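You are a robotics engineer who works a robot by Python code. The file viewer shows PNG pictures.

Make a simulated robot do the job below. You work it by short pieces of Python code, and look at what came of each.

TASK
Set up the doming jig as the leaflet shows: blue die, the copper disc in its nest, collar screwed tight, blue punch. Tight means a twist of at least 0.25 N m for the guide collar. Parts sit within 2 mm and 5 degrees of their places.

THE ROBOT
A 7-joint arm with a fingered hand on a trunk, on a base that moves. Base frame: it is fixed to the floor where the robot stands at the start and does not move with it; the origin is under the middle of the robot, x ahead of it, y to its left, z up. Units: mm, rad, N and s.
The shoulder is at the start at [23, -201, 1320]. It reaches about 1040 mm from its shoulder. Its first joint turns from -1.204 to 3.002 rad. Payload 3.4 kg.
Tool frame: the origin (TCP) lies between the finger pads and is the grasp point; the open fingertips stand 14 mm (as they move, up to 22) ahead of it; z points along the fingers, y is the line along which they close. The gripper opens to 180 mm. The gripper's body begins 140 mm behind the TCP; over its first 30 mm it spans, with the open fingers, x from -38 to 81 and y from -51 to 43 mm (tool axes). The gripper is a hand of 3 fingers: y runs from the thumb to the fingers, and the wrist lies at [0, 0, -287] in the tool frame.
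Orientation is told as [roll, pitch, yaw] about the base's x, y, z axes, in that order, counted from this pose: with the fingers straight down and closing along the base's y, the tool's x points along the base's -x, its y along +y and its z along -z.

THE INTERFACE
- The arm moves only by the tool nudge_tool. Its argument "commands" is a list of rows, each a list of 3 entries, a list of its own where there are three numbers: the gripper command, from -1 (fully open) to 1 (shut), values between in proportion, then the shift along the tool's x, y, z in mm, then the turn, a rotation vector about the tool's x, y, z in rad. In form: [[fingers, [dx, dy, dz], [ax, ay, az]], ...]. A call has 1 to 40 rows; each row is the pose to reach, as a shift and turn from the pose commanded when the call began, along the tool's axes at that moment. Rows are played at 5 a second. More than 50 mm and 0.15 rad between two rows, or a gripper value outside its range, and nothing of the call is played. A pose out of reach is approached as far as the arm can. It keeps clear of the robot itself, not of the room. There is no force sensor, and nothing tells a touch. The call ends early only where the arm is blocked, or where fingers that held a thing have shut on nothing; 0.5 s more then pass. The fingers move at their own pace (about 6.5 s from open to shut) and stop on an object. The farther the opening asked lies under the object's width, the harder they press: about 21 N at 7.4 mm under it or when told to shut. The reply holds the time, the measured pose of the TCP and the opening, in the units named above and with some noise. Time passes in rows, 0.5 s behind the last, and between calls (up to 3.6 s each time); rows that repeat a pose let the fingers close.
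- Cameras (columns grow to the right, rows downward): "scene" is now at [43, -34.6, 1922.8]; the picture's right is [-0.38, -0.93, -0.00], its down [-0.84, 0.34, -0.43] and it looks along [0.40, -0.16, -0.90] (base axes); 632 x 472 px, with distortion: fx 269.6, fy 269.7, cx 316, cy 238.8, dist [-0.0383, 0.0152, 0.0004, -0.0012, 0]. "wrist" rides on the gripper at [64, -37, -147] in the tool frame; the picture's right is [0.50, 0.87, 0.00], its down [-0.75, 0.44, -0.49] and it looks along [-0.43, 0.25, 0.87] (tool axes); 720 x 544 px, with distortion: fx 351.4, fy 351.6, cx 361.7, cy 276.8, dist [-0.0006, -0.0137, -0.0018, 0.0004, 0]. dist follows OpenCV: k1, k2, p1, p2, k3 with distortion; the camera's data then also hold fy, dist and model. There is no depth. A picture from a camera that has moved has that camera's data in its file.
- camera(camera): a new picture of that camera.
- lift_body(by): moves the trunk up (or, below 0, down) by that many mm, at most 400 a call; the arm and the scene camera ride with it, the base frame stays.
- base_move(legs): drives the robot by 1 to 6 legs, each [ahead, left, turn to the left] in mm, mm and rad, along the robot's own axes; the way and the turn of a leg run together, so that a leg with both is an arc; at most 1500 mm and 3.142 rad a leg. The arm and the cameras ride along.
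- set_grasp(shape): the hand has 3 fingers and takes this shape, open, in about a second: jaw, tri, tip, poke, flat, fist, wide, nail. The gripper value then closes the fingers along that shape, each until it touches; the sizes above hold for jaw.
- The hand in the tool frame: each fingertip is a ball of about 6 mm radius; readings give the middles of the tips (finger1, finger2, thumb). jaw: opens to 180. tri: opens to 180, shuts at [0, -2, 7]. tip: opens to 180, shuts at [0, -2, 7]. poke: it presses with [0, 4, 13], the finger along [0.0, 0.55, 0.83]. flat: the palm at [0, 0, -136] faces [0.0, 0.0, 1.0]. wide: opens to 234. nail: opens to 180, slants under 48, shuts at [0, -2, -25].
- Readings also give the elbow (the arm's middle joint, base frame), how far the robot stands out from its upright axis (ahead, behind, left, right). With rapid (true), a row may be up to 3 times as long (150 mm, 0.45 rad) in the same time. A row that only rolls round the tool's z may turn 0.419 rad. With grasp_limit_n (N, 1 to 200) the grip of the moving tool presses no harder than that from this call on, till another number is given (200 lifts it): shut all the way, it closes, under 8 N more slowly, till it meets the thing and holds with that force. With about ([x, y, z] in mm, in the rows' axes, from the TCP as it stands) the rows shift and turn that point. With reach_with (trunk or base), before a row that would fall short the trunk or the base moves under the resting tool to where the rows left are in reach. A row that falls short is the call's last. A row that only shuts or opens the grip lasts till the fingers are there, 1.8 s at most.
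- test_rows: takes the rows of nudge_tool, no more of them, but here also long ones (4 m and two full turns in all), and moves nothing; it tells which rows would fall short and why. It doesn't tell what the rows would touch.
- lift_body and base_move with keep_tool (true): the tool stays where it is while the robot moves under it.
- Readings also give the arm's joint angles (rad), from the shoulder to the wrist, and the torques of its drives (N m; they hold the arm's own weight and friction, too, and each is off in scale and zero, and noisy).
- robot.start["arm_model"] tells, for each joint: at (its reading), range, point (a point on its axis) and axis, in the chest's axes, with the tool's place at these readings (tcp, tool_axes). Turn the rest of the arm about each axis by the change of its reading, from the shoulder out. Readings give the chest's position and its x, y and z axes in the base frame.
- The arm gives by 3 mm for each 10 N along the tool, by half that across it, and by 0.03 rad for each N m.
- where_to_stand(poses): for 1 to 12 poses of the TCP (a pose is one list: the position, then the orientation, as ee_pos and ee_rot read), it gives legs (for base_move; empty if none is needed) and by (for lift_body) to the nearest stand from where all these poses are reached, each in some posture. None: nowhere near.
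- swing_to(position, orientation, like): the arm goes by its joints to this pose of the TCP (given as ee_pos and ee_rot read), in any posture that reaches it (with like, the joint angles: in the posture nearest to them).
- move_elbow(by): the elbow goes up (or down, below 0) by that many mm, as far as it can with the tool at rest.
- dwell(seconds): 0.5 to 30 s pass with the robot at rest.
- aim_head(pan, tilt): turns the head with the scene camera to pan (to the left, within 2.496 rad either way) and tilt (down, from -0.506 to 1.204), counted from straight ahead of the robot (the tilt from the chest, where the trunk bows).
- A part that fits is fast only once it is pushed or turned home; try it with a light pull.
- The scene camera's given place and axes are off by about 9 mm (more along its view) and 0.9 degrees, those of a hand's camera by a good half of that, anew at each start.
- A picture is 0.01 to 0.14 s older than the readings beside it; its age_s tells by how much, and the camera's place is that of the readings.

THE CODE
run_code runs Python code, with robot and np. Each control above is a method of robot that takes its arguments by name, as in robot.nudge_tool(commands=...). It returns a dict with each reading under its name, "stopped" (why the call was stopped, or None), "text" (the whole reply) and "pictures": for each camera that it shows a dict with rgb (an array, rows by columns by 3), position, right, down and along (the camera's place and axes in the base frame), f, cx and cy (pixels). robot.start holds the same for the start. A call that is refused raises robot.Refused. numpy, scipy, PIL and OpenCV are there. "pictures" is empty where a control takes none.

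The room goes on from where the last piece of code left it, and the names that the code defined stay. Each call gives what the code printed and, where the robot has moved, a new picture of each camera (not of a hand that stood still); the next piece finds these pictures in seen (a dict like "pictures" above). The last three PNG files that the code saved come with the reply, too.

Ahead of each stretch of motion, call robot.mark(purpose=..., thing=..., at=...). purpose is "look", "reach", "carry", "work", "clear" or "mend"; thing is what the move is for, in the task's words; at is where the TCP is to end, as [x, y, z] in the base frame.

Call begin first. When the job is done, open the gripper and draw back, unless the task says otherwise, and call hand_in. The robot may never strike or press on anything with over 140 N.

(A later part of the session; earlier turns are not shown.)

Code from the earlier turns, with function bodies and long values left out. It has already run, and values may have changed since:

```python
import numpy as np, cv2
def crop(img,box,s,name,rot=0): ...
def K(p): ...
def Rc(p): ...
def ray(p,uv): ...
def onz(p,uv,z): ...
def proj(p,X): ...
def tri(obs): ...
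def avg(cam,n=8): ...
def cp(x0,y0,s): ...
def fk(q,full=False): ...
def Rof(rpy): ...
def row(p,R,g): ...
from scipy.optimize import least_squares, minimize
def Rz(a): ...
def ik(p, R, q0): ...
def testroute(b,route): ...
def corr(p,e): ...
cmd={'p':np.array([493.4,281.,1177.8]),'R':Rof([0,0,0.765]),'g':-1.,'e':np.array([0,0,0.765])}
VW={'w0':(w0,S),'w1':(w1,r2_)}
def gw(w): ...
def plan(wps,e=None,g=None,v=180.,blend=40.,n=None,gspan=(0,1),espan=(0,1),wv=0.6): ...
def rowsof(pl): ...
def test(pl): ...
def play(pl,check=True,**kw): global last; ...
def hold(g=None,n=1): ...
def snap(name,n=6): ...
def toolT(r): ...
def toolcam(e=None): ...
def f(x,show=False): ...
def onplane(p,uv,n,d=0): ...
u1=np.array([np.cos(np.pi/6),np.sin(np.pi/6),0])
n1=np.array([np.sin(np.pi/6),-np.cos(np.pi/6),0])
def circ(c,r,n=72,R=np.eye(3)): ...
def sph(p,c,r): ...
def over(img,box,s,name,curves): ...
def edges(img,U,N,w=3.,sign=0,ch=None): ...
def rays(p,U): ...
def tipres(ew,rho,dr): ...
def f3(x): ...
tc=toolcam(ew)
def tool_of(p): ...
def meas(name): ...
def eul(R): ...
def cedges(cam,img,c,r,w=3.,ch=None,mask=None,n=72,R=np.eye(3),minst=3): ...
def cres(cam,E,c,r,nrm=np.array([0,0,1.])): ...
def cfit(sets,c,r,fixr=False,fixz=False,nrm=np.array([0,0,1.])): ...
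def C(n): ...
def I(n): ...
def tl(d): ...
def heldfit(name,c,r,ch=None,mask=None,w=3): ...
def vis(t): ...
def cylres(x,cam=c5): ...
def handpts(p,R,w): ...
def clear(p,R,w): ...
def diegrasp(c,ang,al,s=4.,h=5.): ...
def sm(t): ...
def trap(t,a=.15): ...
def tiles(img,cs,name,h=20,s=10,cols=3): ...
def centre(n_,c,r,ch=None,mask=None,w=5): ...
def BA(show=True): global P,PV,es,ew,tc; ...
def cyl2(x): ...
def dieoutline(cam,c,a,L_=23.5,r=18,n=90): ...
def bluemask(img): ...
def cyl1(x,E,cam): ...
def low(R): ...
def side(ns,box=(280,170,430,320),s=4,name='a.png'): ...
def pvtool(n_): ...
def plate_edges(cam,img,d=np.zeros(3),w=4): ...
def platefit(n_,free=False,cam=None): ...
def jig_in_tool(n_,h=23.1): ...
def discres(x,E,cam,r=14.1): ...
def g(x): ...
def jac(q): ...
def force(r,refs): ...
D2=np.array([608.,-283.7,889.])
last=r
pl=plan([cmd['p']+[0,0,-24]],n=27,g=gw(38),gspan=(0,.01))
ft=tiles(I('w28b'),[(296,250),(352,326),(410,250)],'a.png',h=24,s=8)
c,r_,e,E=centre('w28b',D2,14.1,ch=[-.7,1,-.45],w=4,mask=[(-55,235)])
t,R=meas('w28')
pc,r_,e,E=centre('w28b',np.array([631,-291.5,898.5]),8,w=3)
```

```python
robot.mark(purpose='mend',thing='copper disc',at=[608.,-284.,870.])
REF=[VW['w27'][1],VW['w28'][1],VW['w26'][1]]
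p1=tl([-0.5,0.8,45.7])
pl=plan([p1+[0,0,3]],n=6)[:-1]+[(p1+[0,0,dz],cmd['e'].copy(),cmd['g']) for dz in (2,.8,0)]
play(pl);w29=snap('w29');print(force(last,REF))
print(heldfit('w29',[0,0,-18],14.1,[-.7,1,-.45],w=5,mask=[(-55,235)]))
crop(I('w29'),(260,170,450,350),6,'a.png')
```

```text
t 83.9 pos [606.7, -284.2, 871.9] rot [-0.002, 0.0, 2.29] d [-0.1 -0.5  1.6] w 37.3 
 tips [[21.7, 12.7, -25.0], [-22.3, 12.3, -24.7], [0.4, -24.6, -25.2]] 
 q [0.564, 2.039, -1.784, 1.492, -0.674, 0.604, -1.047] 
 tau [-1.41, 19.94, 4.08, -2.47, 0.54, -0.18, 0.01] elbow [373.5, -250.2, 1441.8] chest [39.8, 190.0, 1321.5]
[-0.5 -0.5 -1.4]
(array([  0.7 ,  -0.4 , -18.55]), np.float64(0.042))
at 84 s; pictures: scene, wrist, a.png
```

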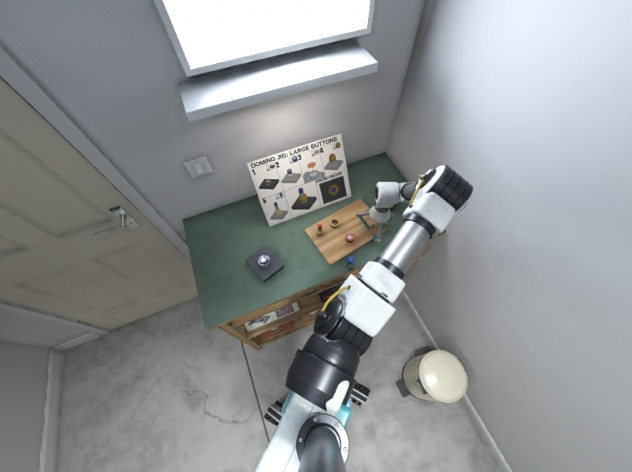

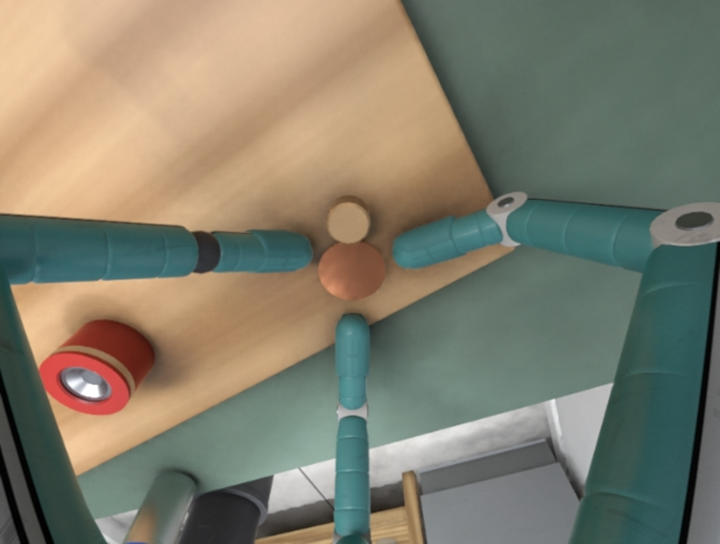

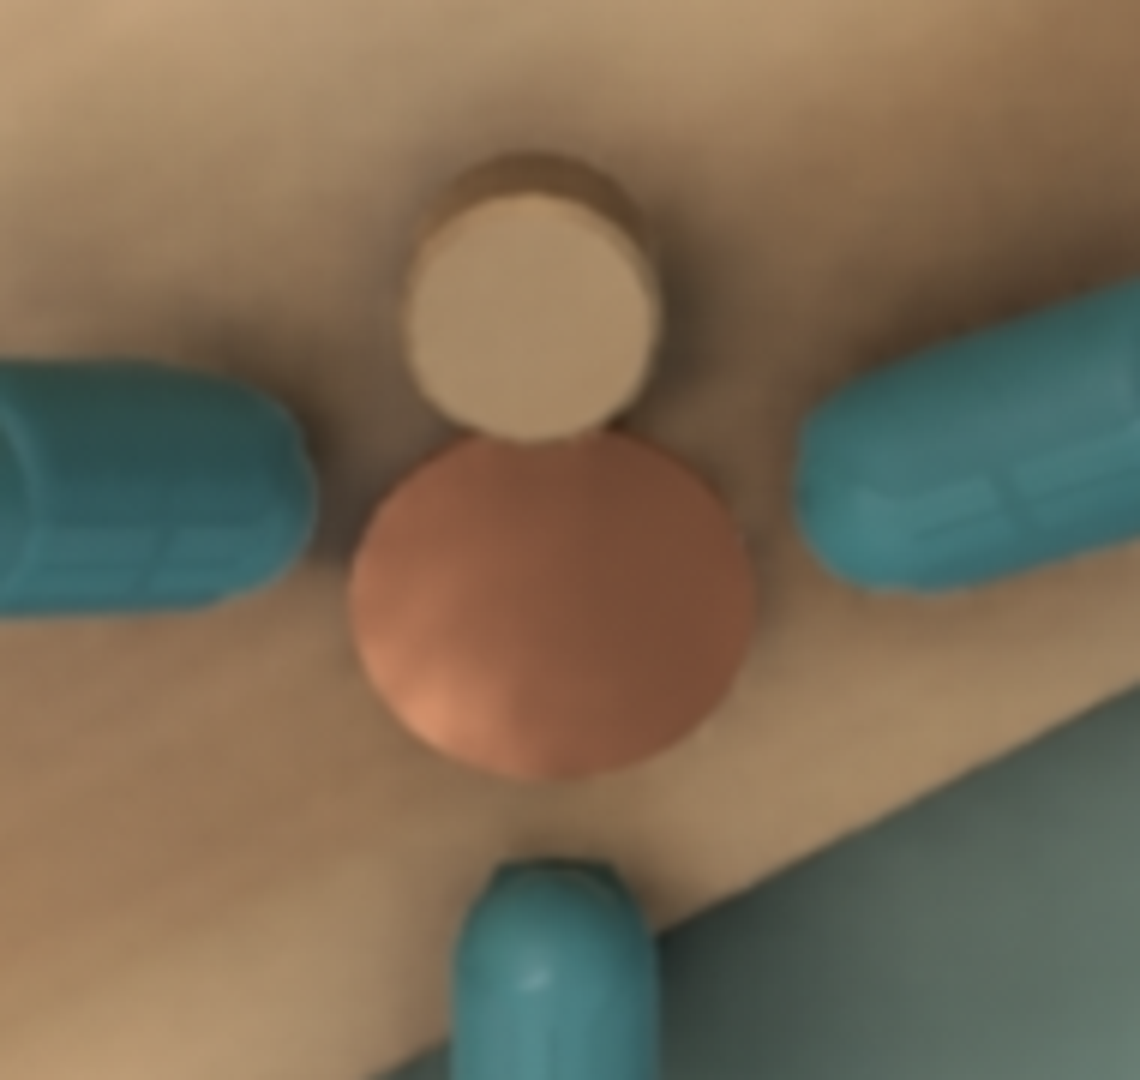

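```python
play(plan([tl([0.4,-0.2,1.5])],n=2));w30=snap('w30');print(force(last,REF))
print(heldfit('w30',[0,0,-18],14.1,[-.7,1,-.45],w=5,mask=[(-55,235)]))
def shift(a,b,box):
    A=cv2.cvtColor(I(a),cv2.COLOR_RGB2GRAY)[box[1]:box[3],box[0]:box[2]].astype(np.float32);B_=cv2.cvtColor(I(b),cv2.COLOR_RGB2GRAY)[box[1]:box[3],box[0]:box[2]].astype(np.float32)
    try: return cv2.findTransformECC(A,B_,np.eye(2,3,dtype=np.float32),cv2.MOTION_TRANSLATION,(3,100,1e-5),None,1)[1][:,2].round(2)
    except Exception as e: return None
for a,b in (('w28b','w29'),('w29','w30')):
    print(a,b,[shift(a,b,bx) for bx in [(185,238,228,266),(494,195,522,212),(342,398,362,422),(60,355,115,410)]],meas(b)[0])
```

```text
t 84.8 pos [607.1, -283.9, 871.4] rot [-0.004, 0.002, 2.289] d [-0.1 -0.1  2.6] w 37.2 
 tips [[21.7, 12.7, -25.0], [-22.3, 12.3, -24.7], [0.4, -24.8, -25.6]] 
 q [0.567, 2.037, -1.787, 1.491, -0.672, 0.6, -1.051] 
 tau [-0.78, 18.47, 3.54, -1.45, 0.42, -0.19, -0.08] elbow [373.3, -245.5, 1440.0] chest [38.3, 190.6, 1320.9]
[-0.3 -0.2 -4.9]
(array([  0.73,   0.02, -19.15]), np.float64(0.047))
w28b w29 [array([0.04, 0.15], dtype=float32), array([ 0.12, -0.01], dtype=float32), array([-0.04,  0.01], dtype=float32), array([-10.84, -20.11], dtype=float32)] [ 607.75587465 -284.41949341  871.41877929]
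w29 w30 [array([0.37, 0.43], dtype=float32), array([ 0.26, -0.07], dtype=float32), array([-0.05,  0.03], dtype=float32), array([0.27, 1.09], dtype=float32)] [ 607.76378582 -283.41982479  871.92553456]
at 85 s; pictures: scene, wrist
```

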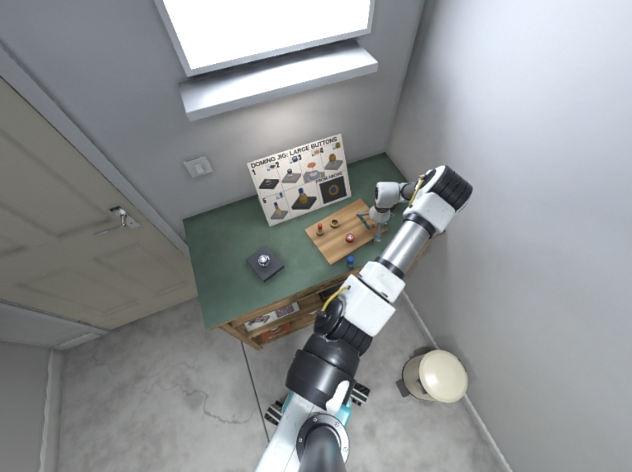

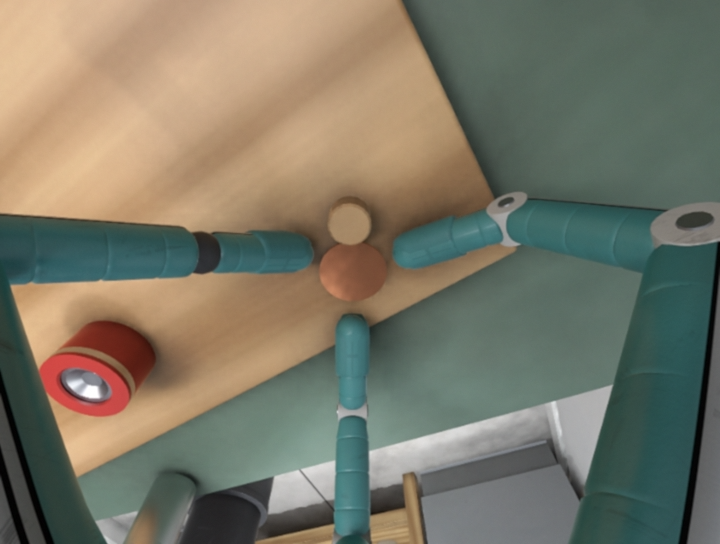

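```python
p1=tl([0,0,.4]);e0=cmd['e'].copy()
play([(p1,e0,gw(14))]*8,grasp_limit_n=5);w31=snap('w31');print(force(last,REF))
crop(I('w31'),(280,190,430,340),7,'a.png')
```

```text
t 87.0 pos [608.9, -283.1, 868.3] rot [-0.002, 0.001, 2.288] d [ 1.7  0.7 -0.1] w 23.5 
 tips [[15.1, 7.1, -26.0], [-15.2, 8.6, -25.8], [-0.1, -16.3, -26.3]] 
 q [0.567, 2.033, -1.787, 1.487, -0.67, 0.602, -1.049] 
 tau [-1.89, 19.36, 3.12, -1.43, 0.14, 0.15, -0.05] elbow [376.1, -249.1, 1438.1] chest [38.5, 190.9, 1320.8]
[ 0.1 -1.9 -3.6]
at 87 s; pictures: scene, wrist, a.png
```

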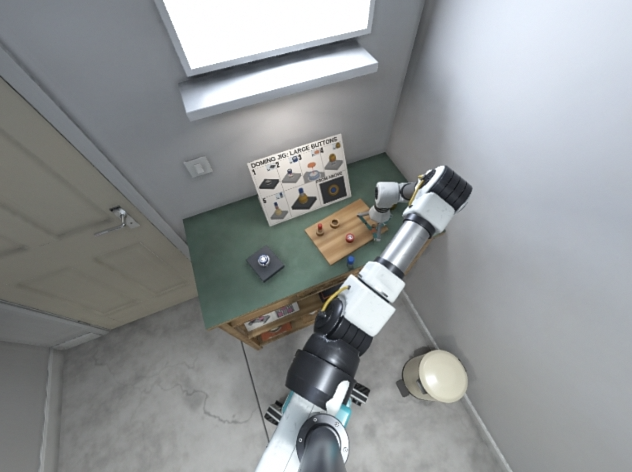

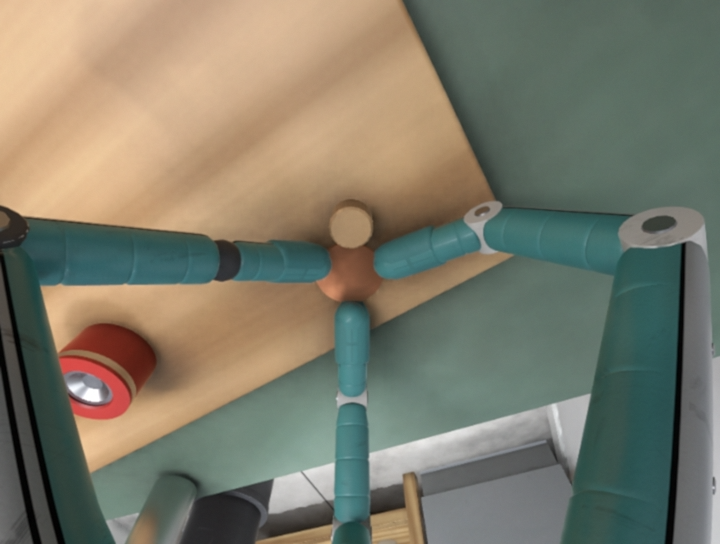

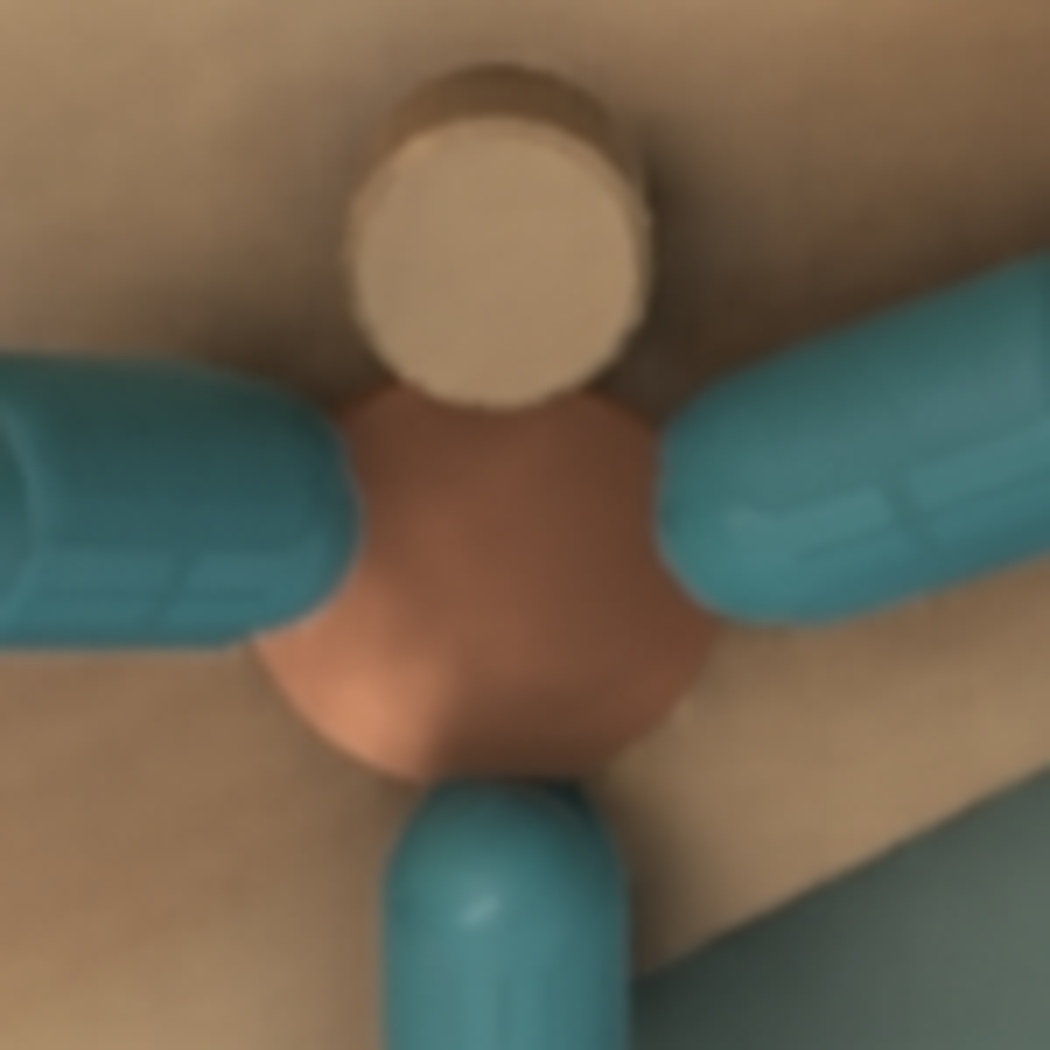

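```python
robot.mark(purpose='carry',thing='copper disc',at=[616.,215.5,918.])
play([(cmd['p']+[0,0,dz],e0,cmd['g']) for dz in (4,11,18)]);w32=snap('w32')
side(['w31','w32'],(290,205,410,325),5)
```

```text
t 88.1 pos [607.2, -284.0, 885.7] rot [0.001, 0.001, 2.291] d [ 0.  -0.2 -0.7] w 22.6 
 tips [[15.4, 8.5, -24.9], [-15.2, 8.6, -25.8], [-0.1, -16.3, -26.3]] 
 q [0.552, 2.068, -1.759, 1.51, -0.681, 0.621, -1.04] 
 tau [-0.53, 21.03, 4.53, -1.93, 0.6, 0.02, -0.06] elbow [371.2, -249.1, 1449.4] chest [39.3, 190.4, 1321.4]
at 88 s; pictures: scene, wrist, a.png
```

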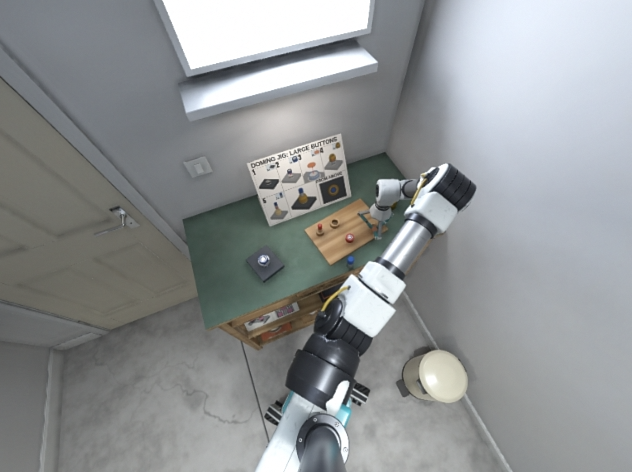

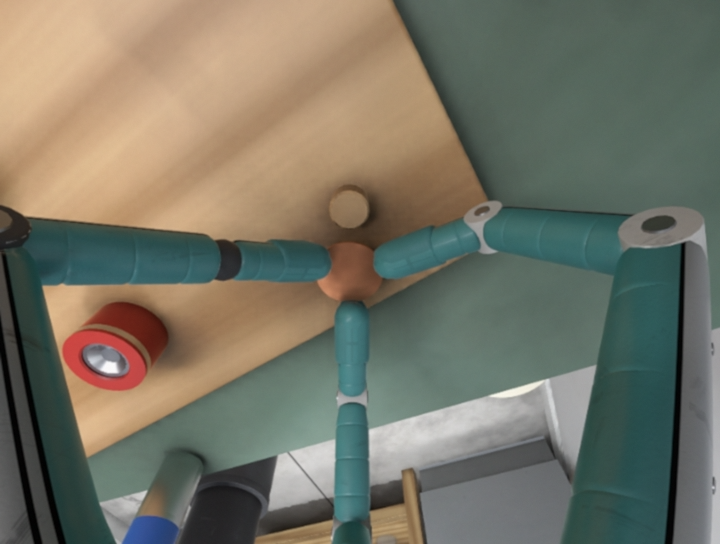

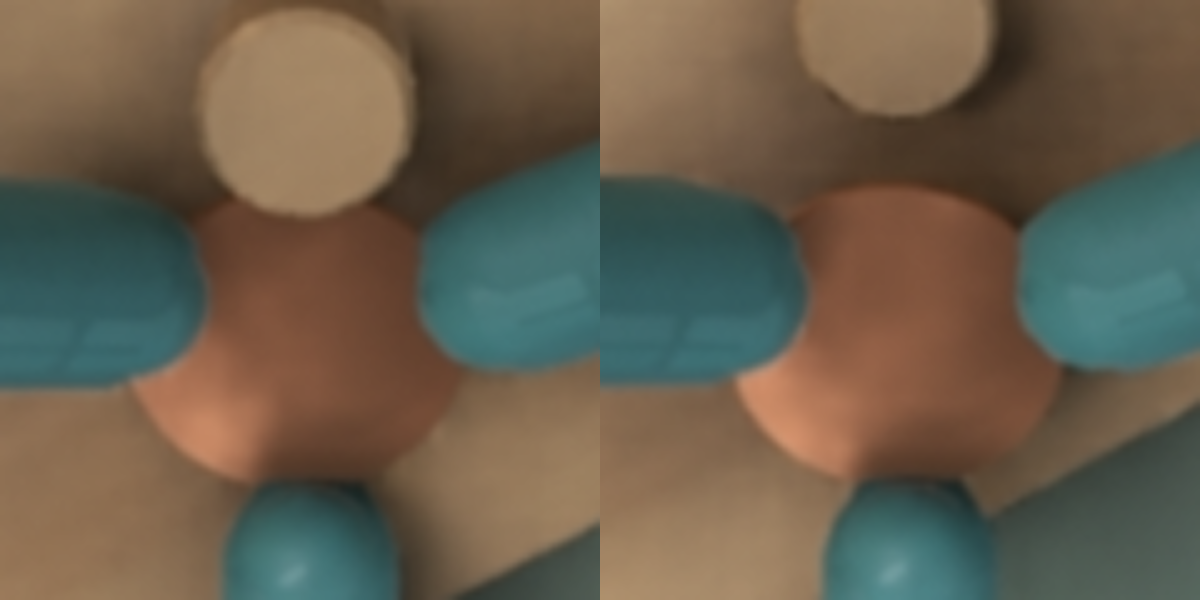

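```python
DM=[(-125,-50),(22,55),(112,155)]
print(heldfit('w32',[0,0,-19],14.1,[-.7,1,-.45],w=3,mask=DM))
JC=np.array([615.9,216.6,0.])
p0=cmd['p']
play(plan([[p0[0],p0[1],955],[JC[0],JC[1],955],[JC[0],JC[1],927]],v=150,blend=45));w33=snap('w33',10)
print(heldfit('w33',[0,0,-19],14.1,[-.7,1,-.45],w=3,mask=DM),jig_in_tool('w33'))
crop(I('w33'),(285,185,425,325),8,'a.png')
```

```text
(array([  0.62,  -1.69, -21.21]), np.float64(0.047))
t 94.3 pos [616.9, 217.4, 926.9] rot [0.0, -0.004, 2.29] d [ 1.   0.8 -0.1] w 22.4 
 tips [[14.3, 8.4, -26.7], [-15.1, 8.1, -25.2], [-0.1, -16.3, -26.3]] 
 q [-0.742, 2.375, -0.08, 1.827, -0.949, 0.588, 0.271] 
 tau [17.54, 10.03, 4.91, -0.88, 0.43, -0.17, 0.02] elbow [525.9, 20.9, 1502.1] chest [40.6, 195.0, 1321.7]
(array([ -0.65,  -0.9 , -19.74]), np.float64(0.079)) (array([1.57, 0.45, 1.38]), array([616.539, 216.482, 902.305,   0.382]), np.float64(0.11), [16, 40, 30, 37])
at 94 s; pictures: scene, wrist, a.png
```

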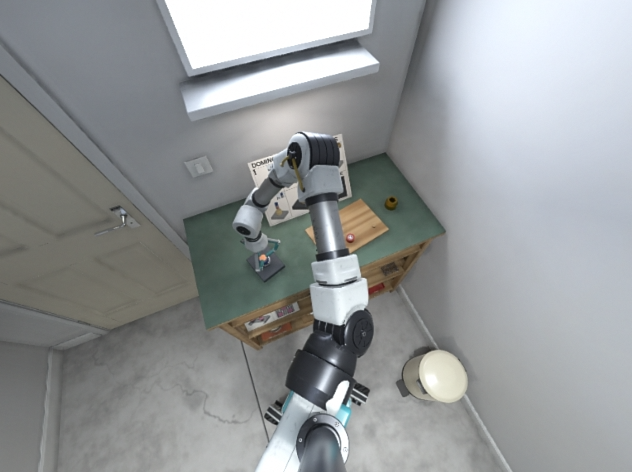

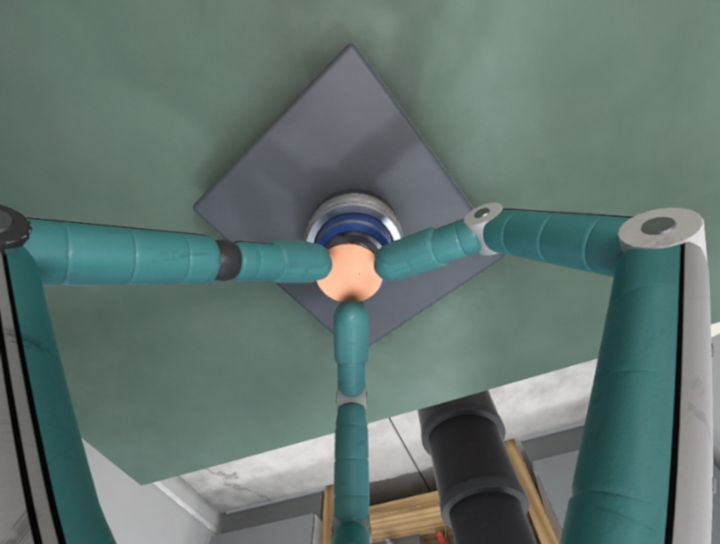

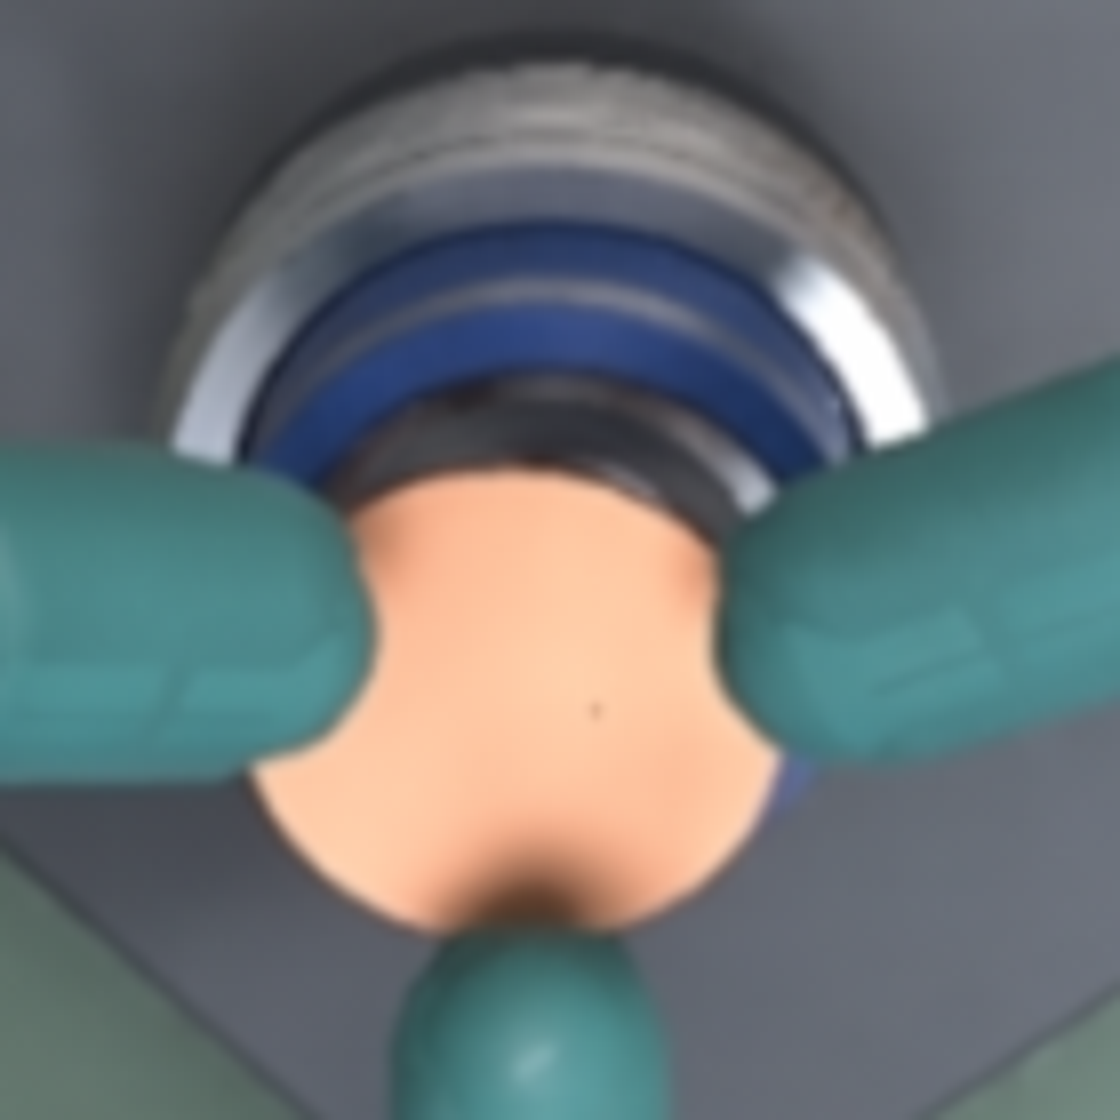

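```python
def nest(n_,c,mask=[(-135,-45)]):
    for it in range(2):
        E=cedges(tc,I(n_),c,14.9,w=3 if it==0 else 1.5,ch=[-1,0,1],mask=mask,minst=1);c,_,e=cfit([(tc,E)],np.array(c,float),14.9,fixr=True,fixz=True)
    return c.round(2),round(e,3)
print(nest('w33',[1.5,.4,-9.2]))
play(plan([tl([2.1,1.35,3]),tl([2.1,1.35,8.0])],n=4,blend=2));w34=snap('w34',10)
print(heldfit('w34',[0,0,-19],14.1,[-.7,1,-.45],w=3,mask=DM),jig_in_tool('w34'),nest('w34',[-.6,-.9,-17.2]))
crop(I('w34'),(285,195,425,335),8,'a.png')
```

```text
(array([ 0.56,  0.34, -9.2 ]), np.float64(0.007))
t 95.6 pos [616.5, 214.7, 920.2] rot [0.0, -0.004, 2.29] d [0.2 0.6 1.2] w 22.2 
 tips [[15.2, 7.9, -25.3], [-15.1, 9.2, -25.1], [-0.1, -16.3, -26.3]] 
 q [-0.759, 2.37, -0.079, 1.82, -0.955, 0.578, 0.267] 
 tau [16.91, 9.86, 5.48, -1.14, 0.44, -0.16, -0.07] elbow [525.0, 19.4, 1498.3] chest [40.6, 195.0, 1321.7]
(array([  0.38,  -1.36, -21.  ]), np.float64(0.08)) (array([-1.24, -0.57, -6.16]), array([616.567, 215.865, 902.847,   0.38 ]), np.float64(0.18), [17, 40, 29, 35]) (array([ -1.59,  -0.1 , -17.2 ]), np.float64(0.038))
at 96 s; pictures: scene, wrist, a.png
```

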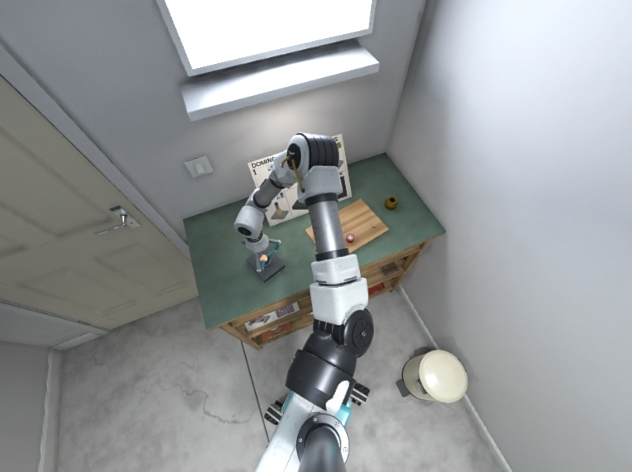

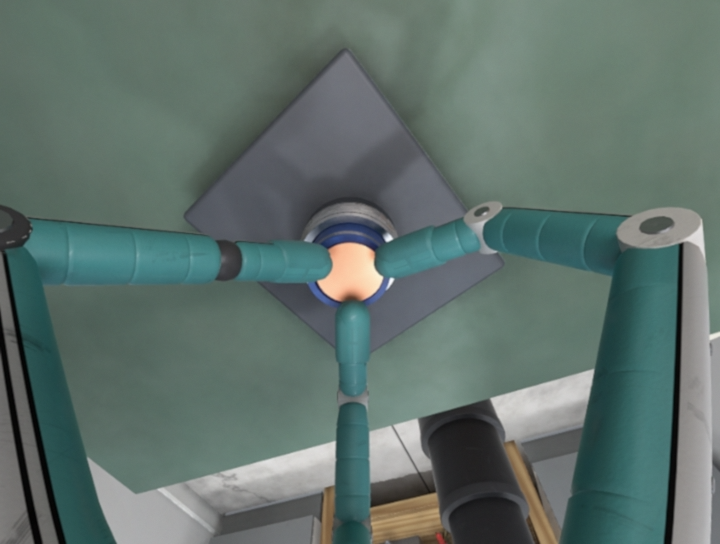

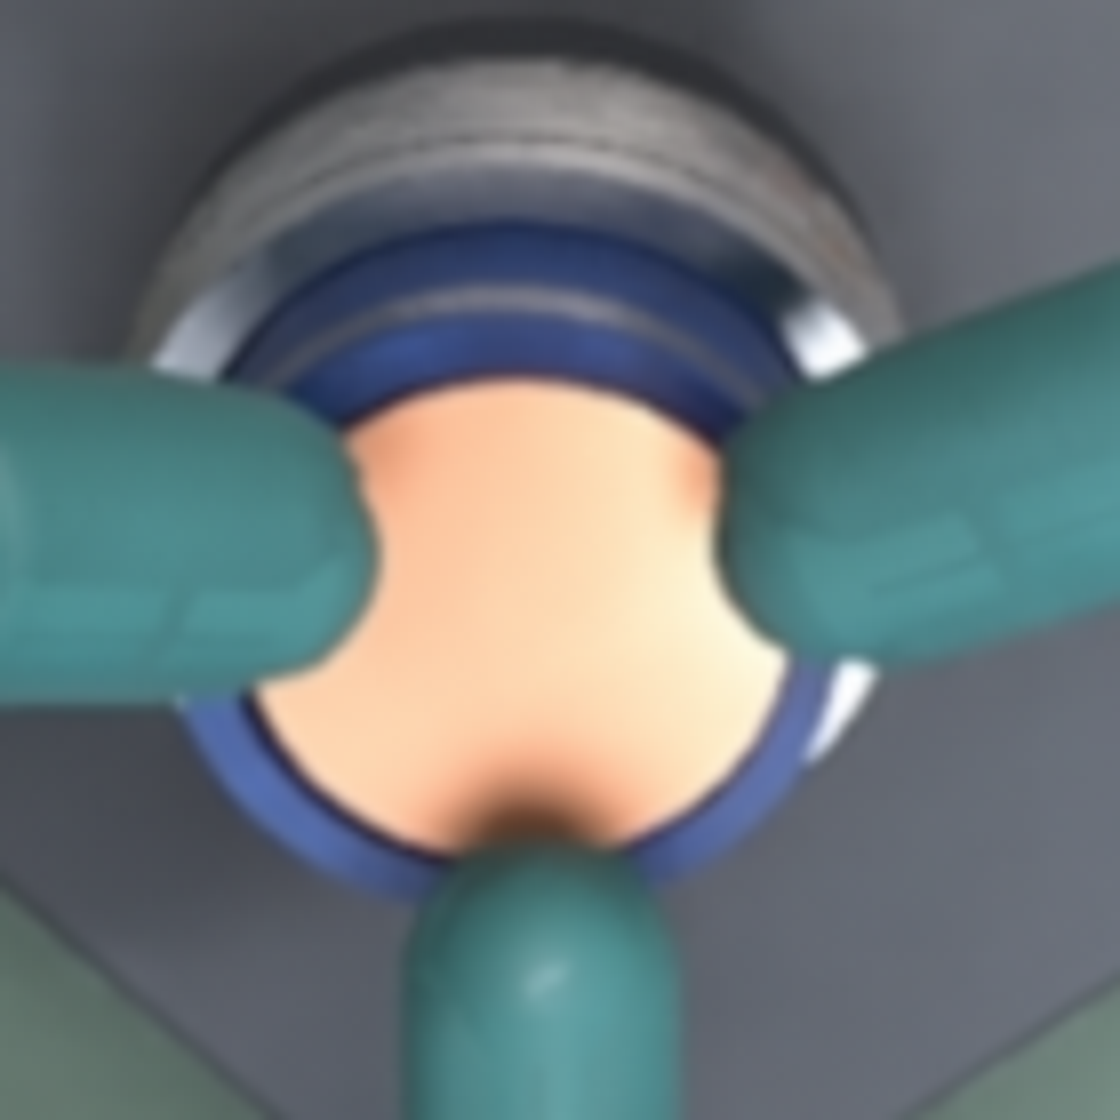

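```python
def rimfit(n_,c):
    c=np.array(c,float)
    for it in range(3):
        E1=cedges(tc,I(n_),c,18.1,w=3 if it==0 else 1.5,ch=[.7,0,-1],mask=[(35,58),(112,158)],minst=1)
        E2=cedges(tc,I(n_),c+[0,0,2],18.1,w=2 if it==0 else 1.2,ch=[1,.5,-.7],mask=[(-130,-50)],minst=1)
        s=least_squares(lambda x:np.r_[cres(tc,E1,x,18.1),cres(tc,E2,x+[0,0,2],18.05)],c,loss='soft_l1',f_scale=.1);c=s.x
    return c.round(2),np.median(np.abs(s.fun)).round(3)
def alongray(c,z): o=tc['position'];return (o+(np.array(c)-o)*(z-o[2])/(c[2]-o[2])).round(2)
cr,e=rimfit('w34',[-1.2,-.6,-17]);cd,_=heldfit('w34',[0,0,-19],14.1,[-.7,1,-.45],w=3,mask=DM)
print(cr,e,alongray(cr,-16.8),alongray(cd,-19.5),force(last,[VW['w33'][1],VW['w17'][1]]))
over(I('w34'),(295,220,405,320),10,'a.png',[proj(tc,circ(cr,18.1)),proj(tc,circ(cr,14.9)),proj(tc,circ(cd,14.1))])
```

```text
[ -2.81  -0.39 -15.88] 0.041 [ -2.36  -0.62 -16.8 ] [ -0.35  -0.98 -19.5 ] [-0.3  0.3 -1.3]
at 96 s; pictures: a.png
```

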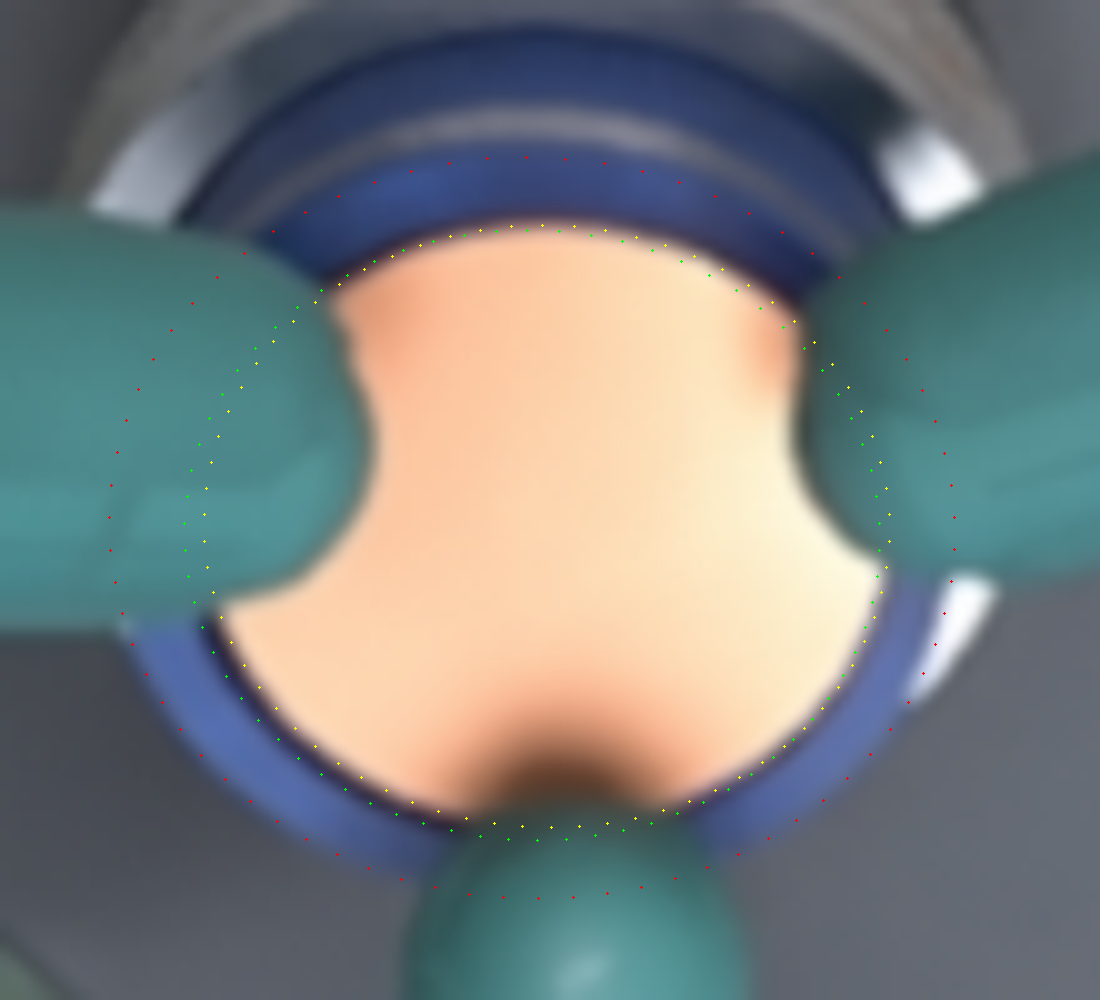

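```python
play([(tl([-1.6,.3,.5]),e0,cmd['g']),(tl([-1.6,.3,1.4]),e0,cmd['g'])]);w35=snap('w35',10)
cr,e=rimfit('w35',[-.7,-.9,-18]);cd,_=heldfit('w35',[0,0,-19],14.1,[-.7,1,-.45],w=3,mask=DM)
print(cr,e,alongray(cr,-18.2),alongray(cd,-19.5),jig_in_tool('w35'),force(last,[VW['w33'][1],VW['w34'][1]]))
over(I('w35'),(295,220,405,320),10,'a.png',[proj(tc,circ(cr,18.1)),proj(tc,circ(cr,14.9))])
```

```text
t 96.4 pos [615.2, 216.1, 916.8] rot [0.0, -0.004, 2.29] d [ 0.2  1.  -0.8] w 21.8 
 tips [[15.2, 7.9, -25.3], [-15.1, 9.2, -25.1], [-0.1, -16.3, -26.3]] 
 q [-0.764, 2.375, -0.077, 1.822, -0.955, 0.571, 0.272] 
 tau [17.33, 10.11, 5.73, -0.78, 0.45, -0.17, 0.01] elbow [525.8, 19.2, 1498.4] chest [40.6, 195.0, 1321.7]
[ -0.69  -0.85 -17.7 ] 0.025 [ -0.45  -0.97 -18.2 ] [ -0.39  -0.98 -19.5 ] (array([ 1.21, -1.87, -9.6 ]), array([619.407, 216.702, 903.716,   0.382]), np.float64(0.03), [17, 0, 29, 36]) [ 0.3 -0.1  0.5]
at 96 s; pictures: scene, wrist, a.png
```

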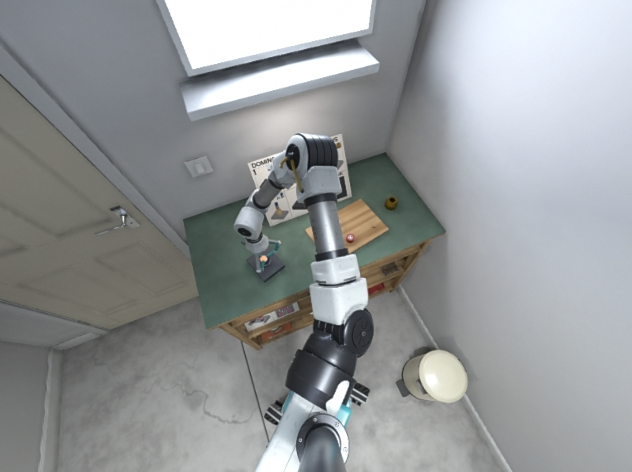

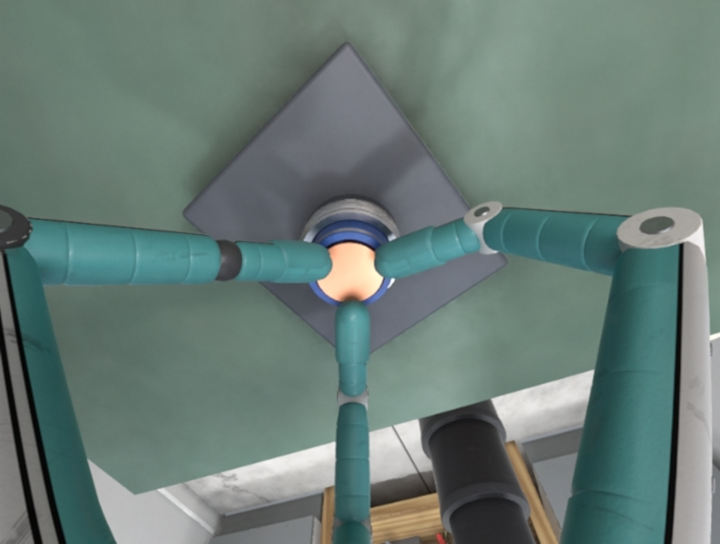

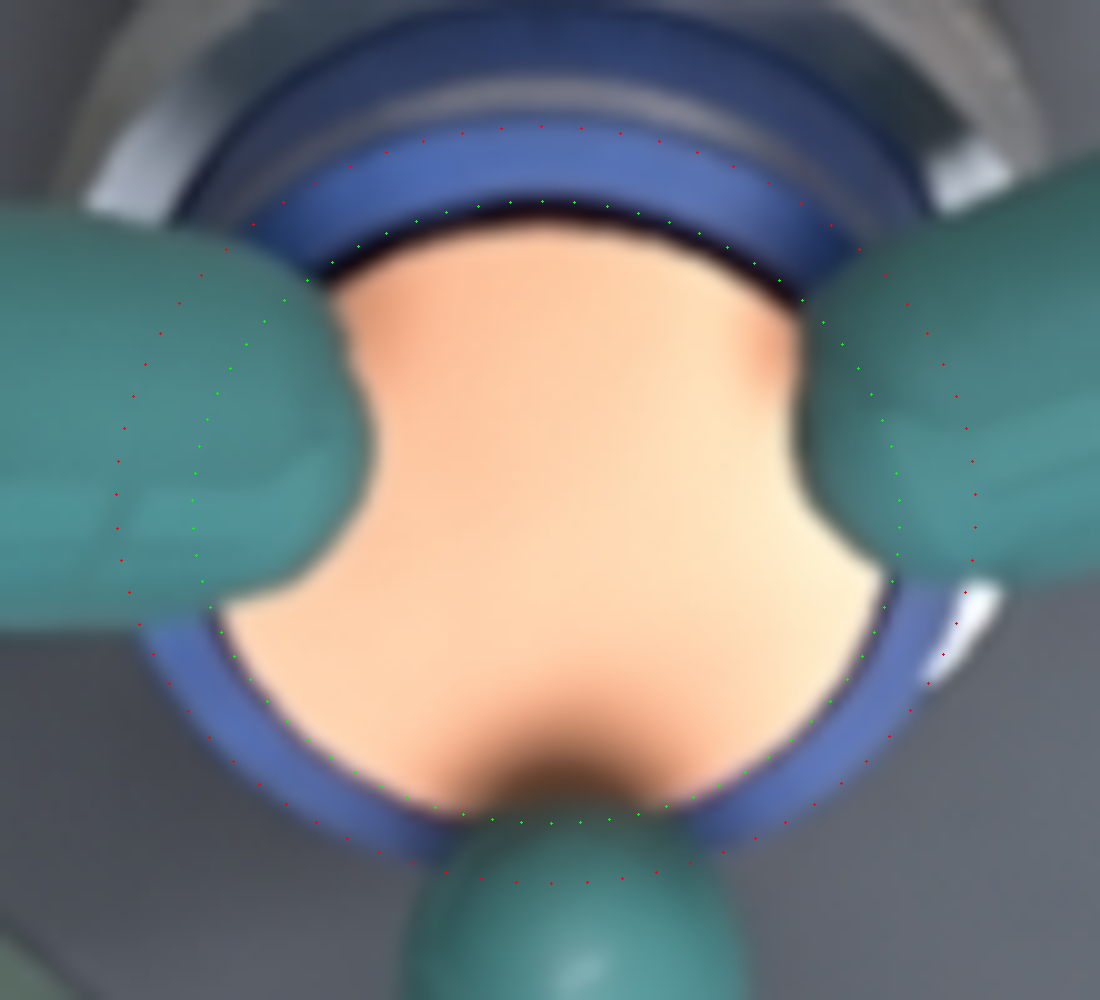

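```python
robot.mark(purpose='clear',thing='copper disc',at=[615.,216.,930.])
JN=cmd['p'].copy()
pl=[(tl([0,0,.4]),e0,cmd['g']),(tl([0,0,.4]),e0,gw(34)),(tl([0,0,-2]),e0,gw(34)),(tl([0,0,-7]),e0,gw(34)),(tl([0,0,-10]),e0,gw(34))]
play(pl);w36=snap('w36',10)
crop(I('w36'),(290,185,420,315),8,'a.png')
```

```text
t 98.6 pos [616.0, 215.0, 928.0] rot [0.0, -0.004, 2.29] d [ 1.  -0.1  0.4] w 33.9 
 tips [[20.2, 11.5, -25.1], [-19.9, 11.0, -24.3], [-0.3, -23.4, -25.4]] 
 q [-0.733, 2.372, -0.086, 1.833, -0.953, 0.59, 0.269] 
 tau [17.67, 11.01, 5.43, -1.09, 0.6, 0.01, -0.07] elbow [524.1, 15.7, 1502.7] chest [40.5, 195.0, 1321.7]
at 99 s; pictures: scene, wrist, a.png
```

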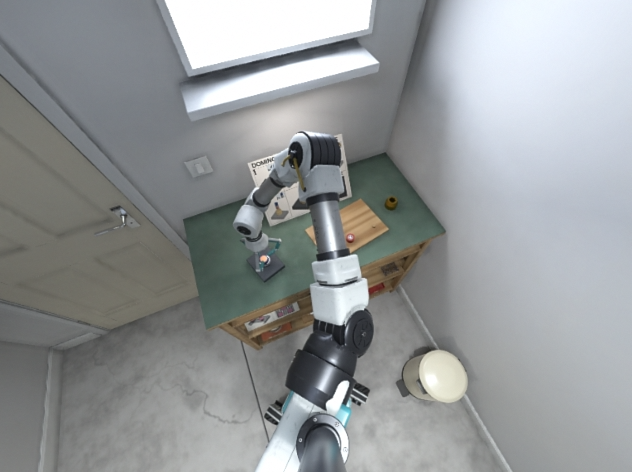

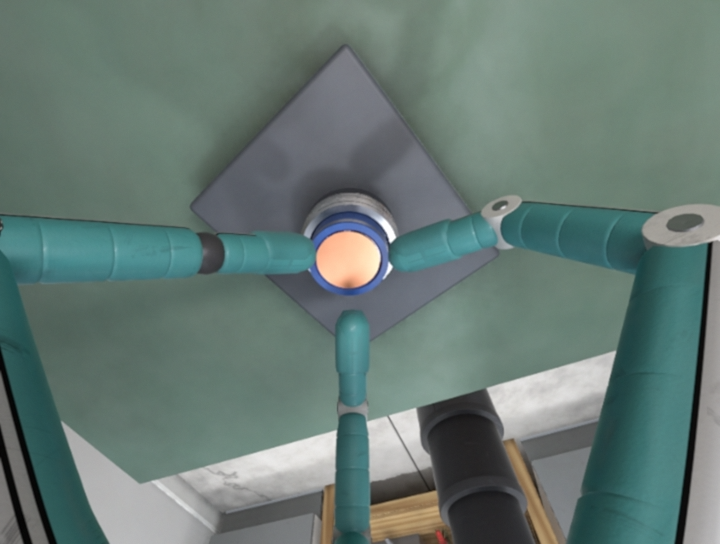

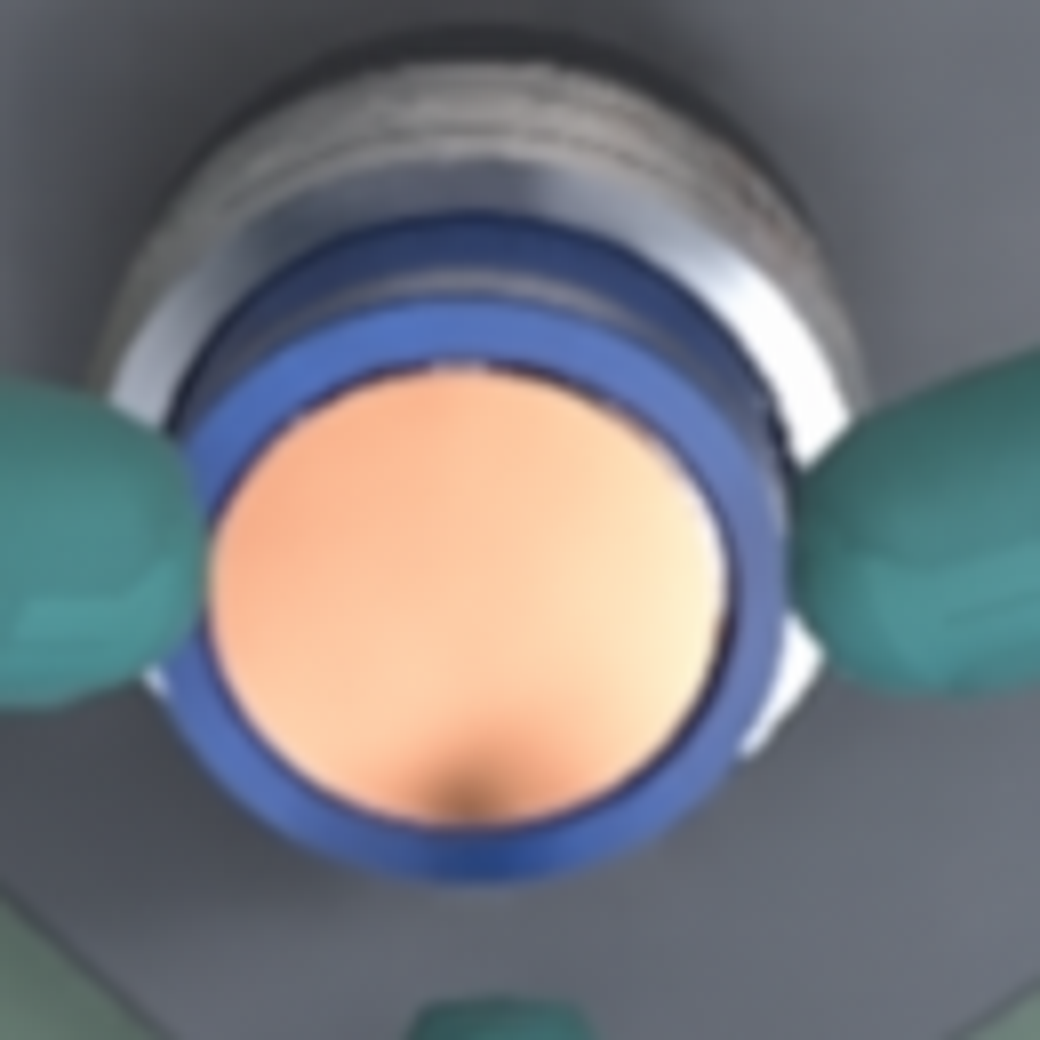

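```python
w36b=snap('w36b',20)
c=np.array([-1.,-1,-7.5])
for it in range(3):
    E1=cedges(tc,I('w36b'),c,18.1,w=3 if it==0 else 1.5,ch=[.7,0,-1],mask=[(35,150)],minst=1)
    E2=cedges(tc,I('w36b'),c+[0,0,2],18.1,w=2 if it==0 else 1.2,ch=[1,.5,-1.2],mask=[(-130,-50)],minst=1)
    s=least_squares(lambda x:np.r_[cres(tc,E1,x,18.1),cres(tc,E2,x+[0,0,2],18.05)],c,loss='soft_l1',f_scale=.1);c=s.x
print('rim',c)
cd=c.copy()
for it in range(2):
    E=cedges(tc,I('w36b'),cd,14.1,w=2,ch=[-1,0,.8],mask=[(-165,165)],n=144)
    def g(x):
        n=np.r_[x[3:5],1];return cres(tc,E,np.r_[x[:2],c[2]+1],x[2],n/np.linalg.norm(n))
    s=least_squares(g,[cd[0],cd[1],14.1,0,0],loss='soft_l1',f_scale=.1);cd=np.r_[s.x[:2],c[2]+1]
print('disc',s.x,np.median(np.abs(s.fun)))
over(I('w36b'),(300,210,400,305),11,'a.png',[proj(tc,circ(c,18.1)),proj(tc,circ(c,15.0))])
# collar
for n_ in ('w24','w25','w26'):
    print(n_,centre(n_,np.array([715.4,-421.4,926.]),22,ch=[-1,-.5,1],mask=[(20,200)],w=8)[:3])
```

```text
rim [-1.33220588 -1.36728752 -6.6217809 ]
disc [-1.53390041 -1.28662271 14.60290033  0.00841002 -0.02334604] 0.0323568148013873
w24 (array([ 716.7671346 , -418.49296275,  926.0000002 ]), np.float64(21.65398984474358), np.float64(0.016813718395656707))
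w25 (array([ 717.27157783, -419.62396718,  926.00000011]), np.float64(21.72145786950805), np.float64(0.02316994189034105))
w26 (array([ 717.31496865, -419.51032782,  926.00000001]), np.float64(21.720526987436344), np.float64(0.010565630531928605))
at 99 s; pictures: a.png
```

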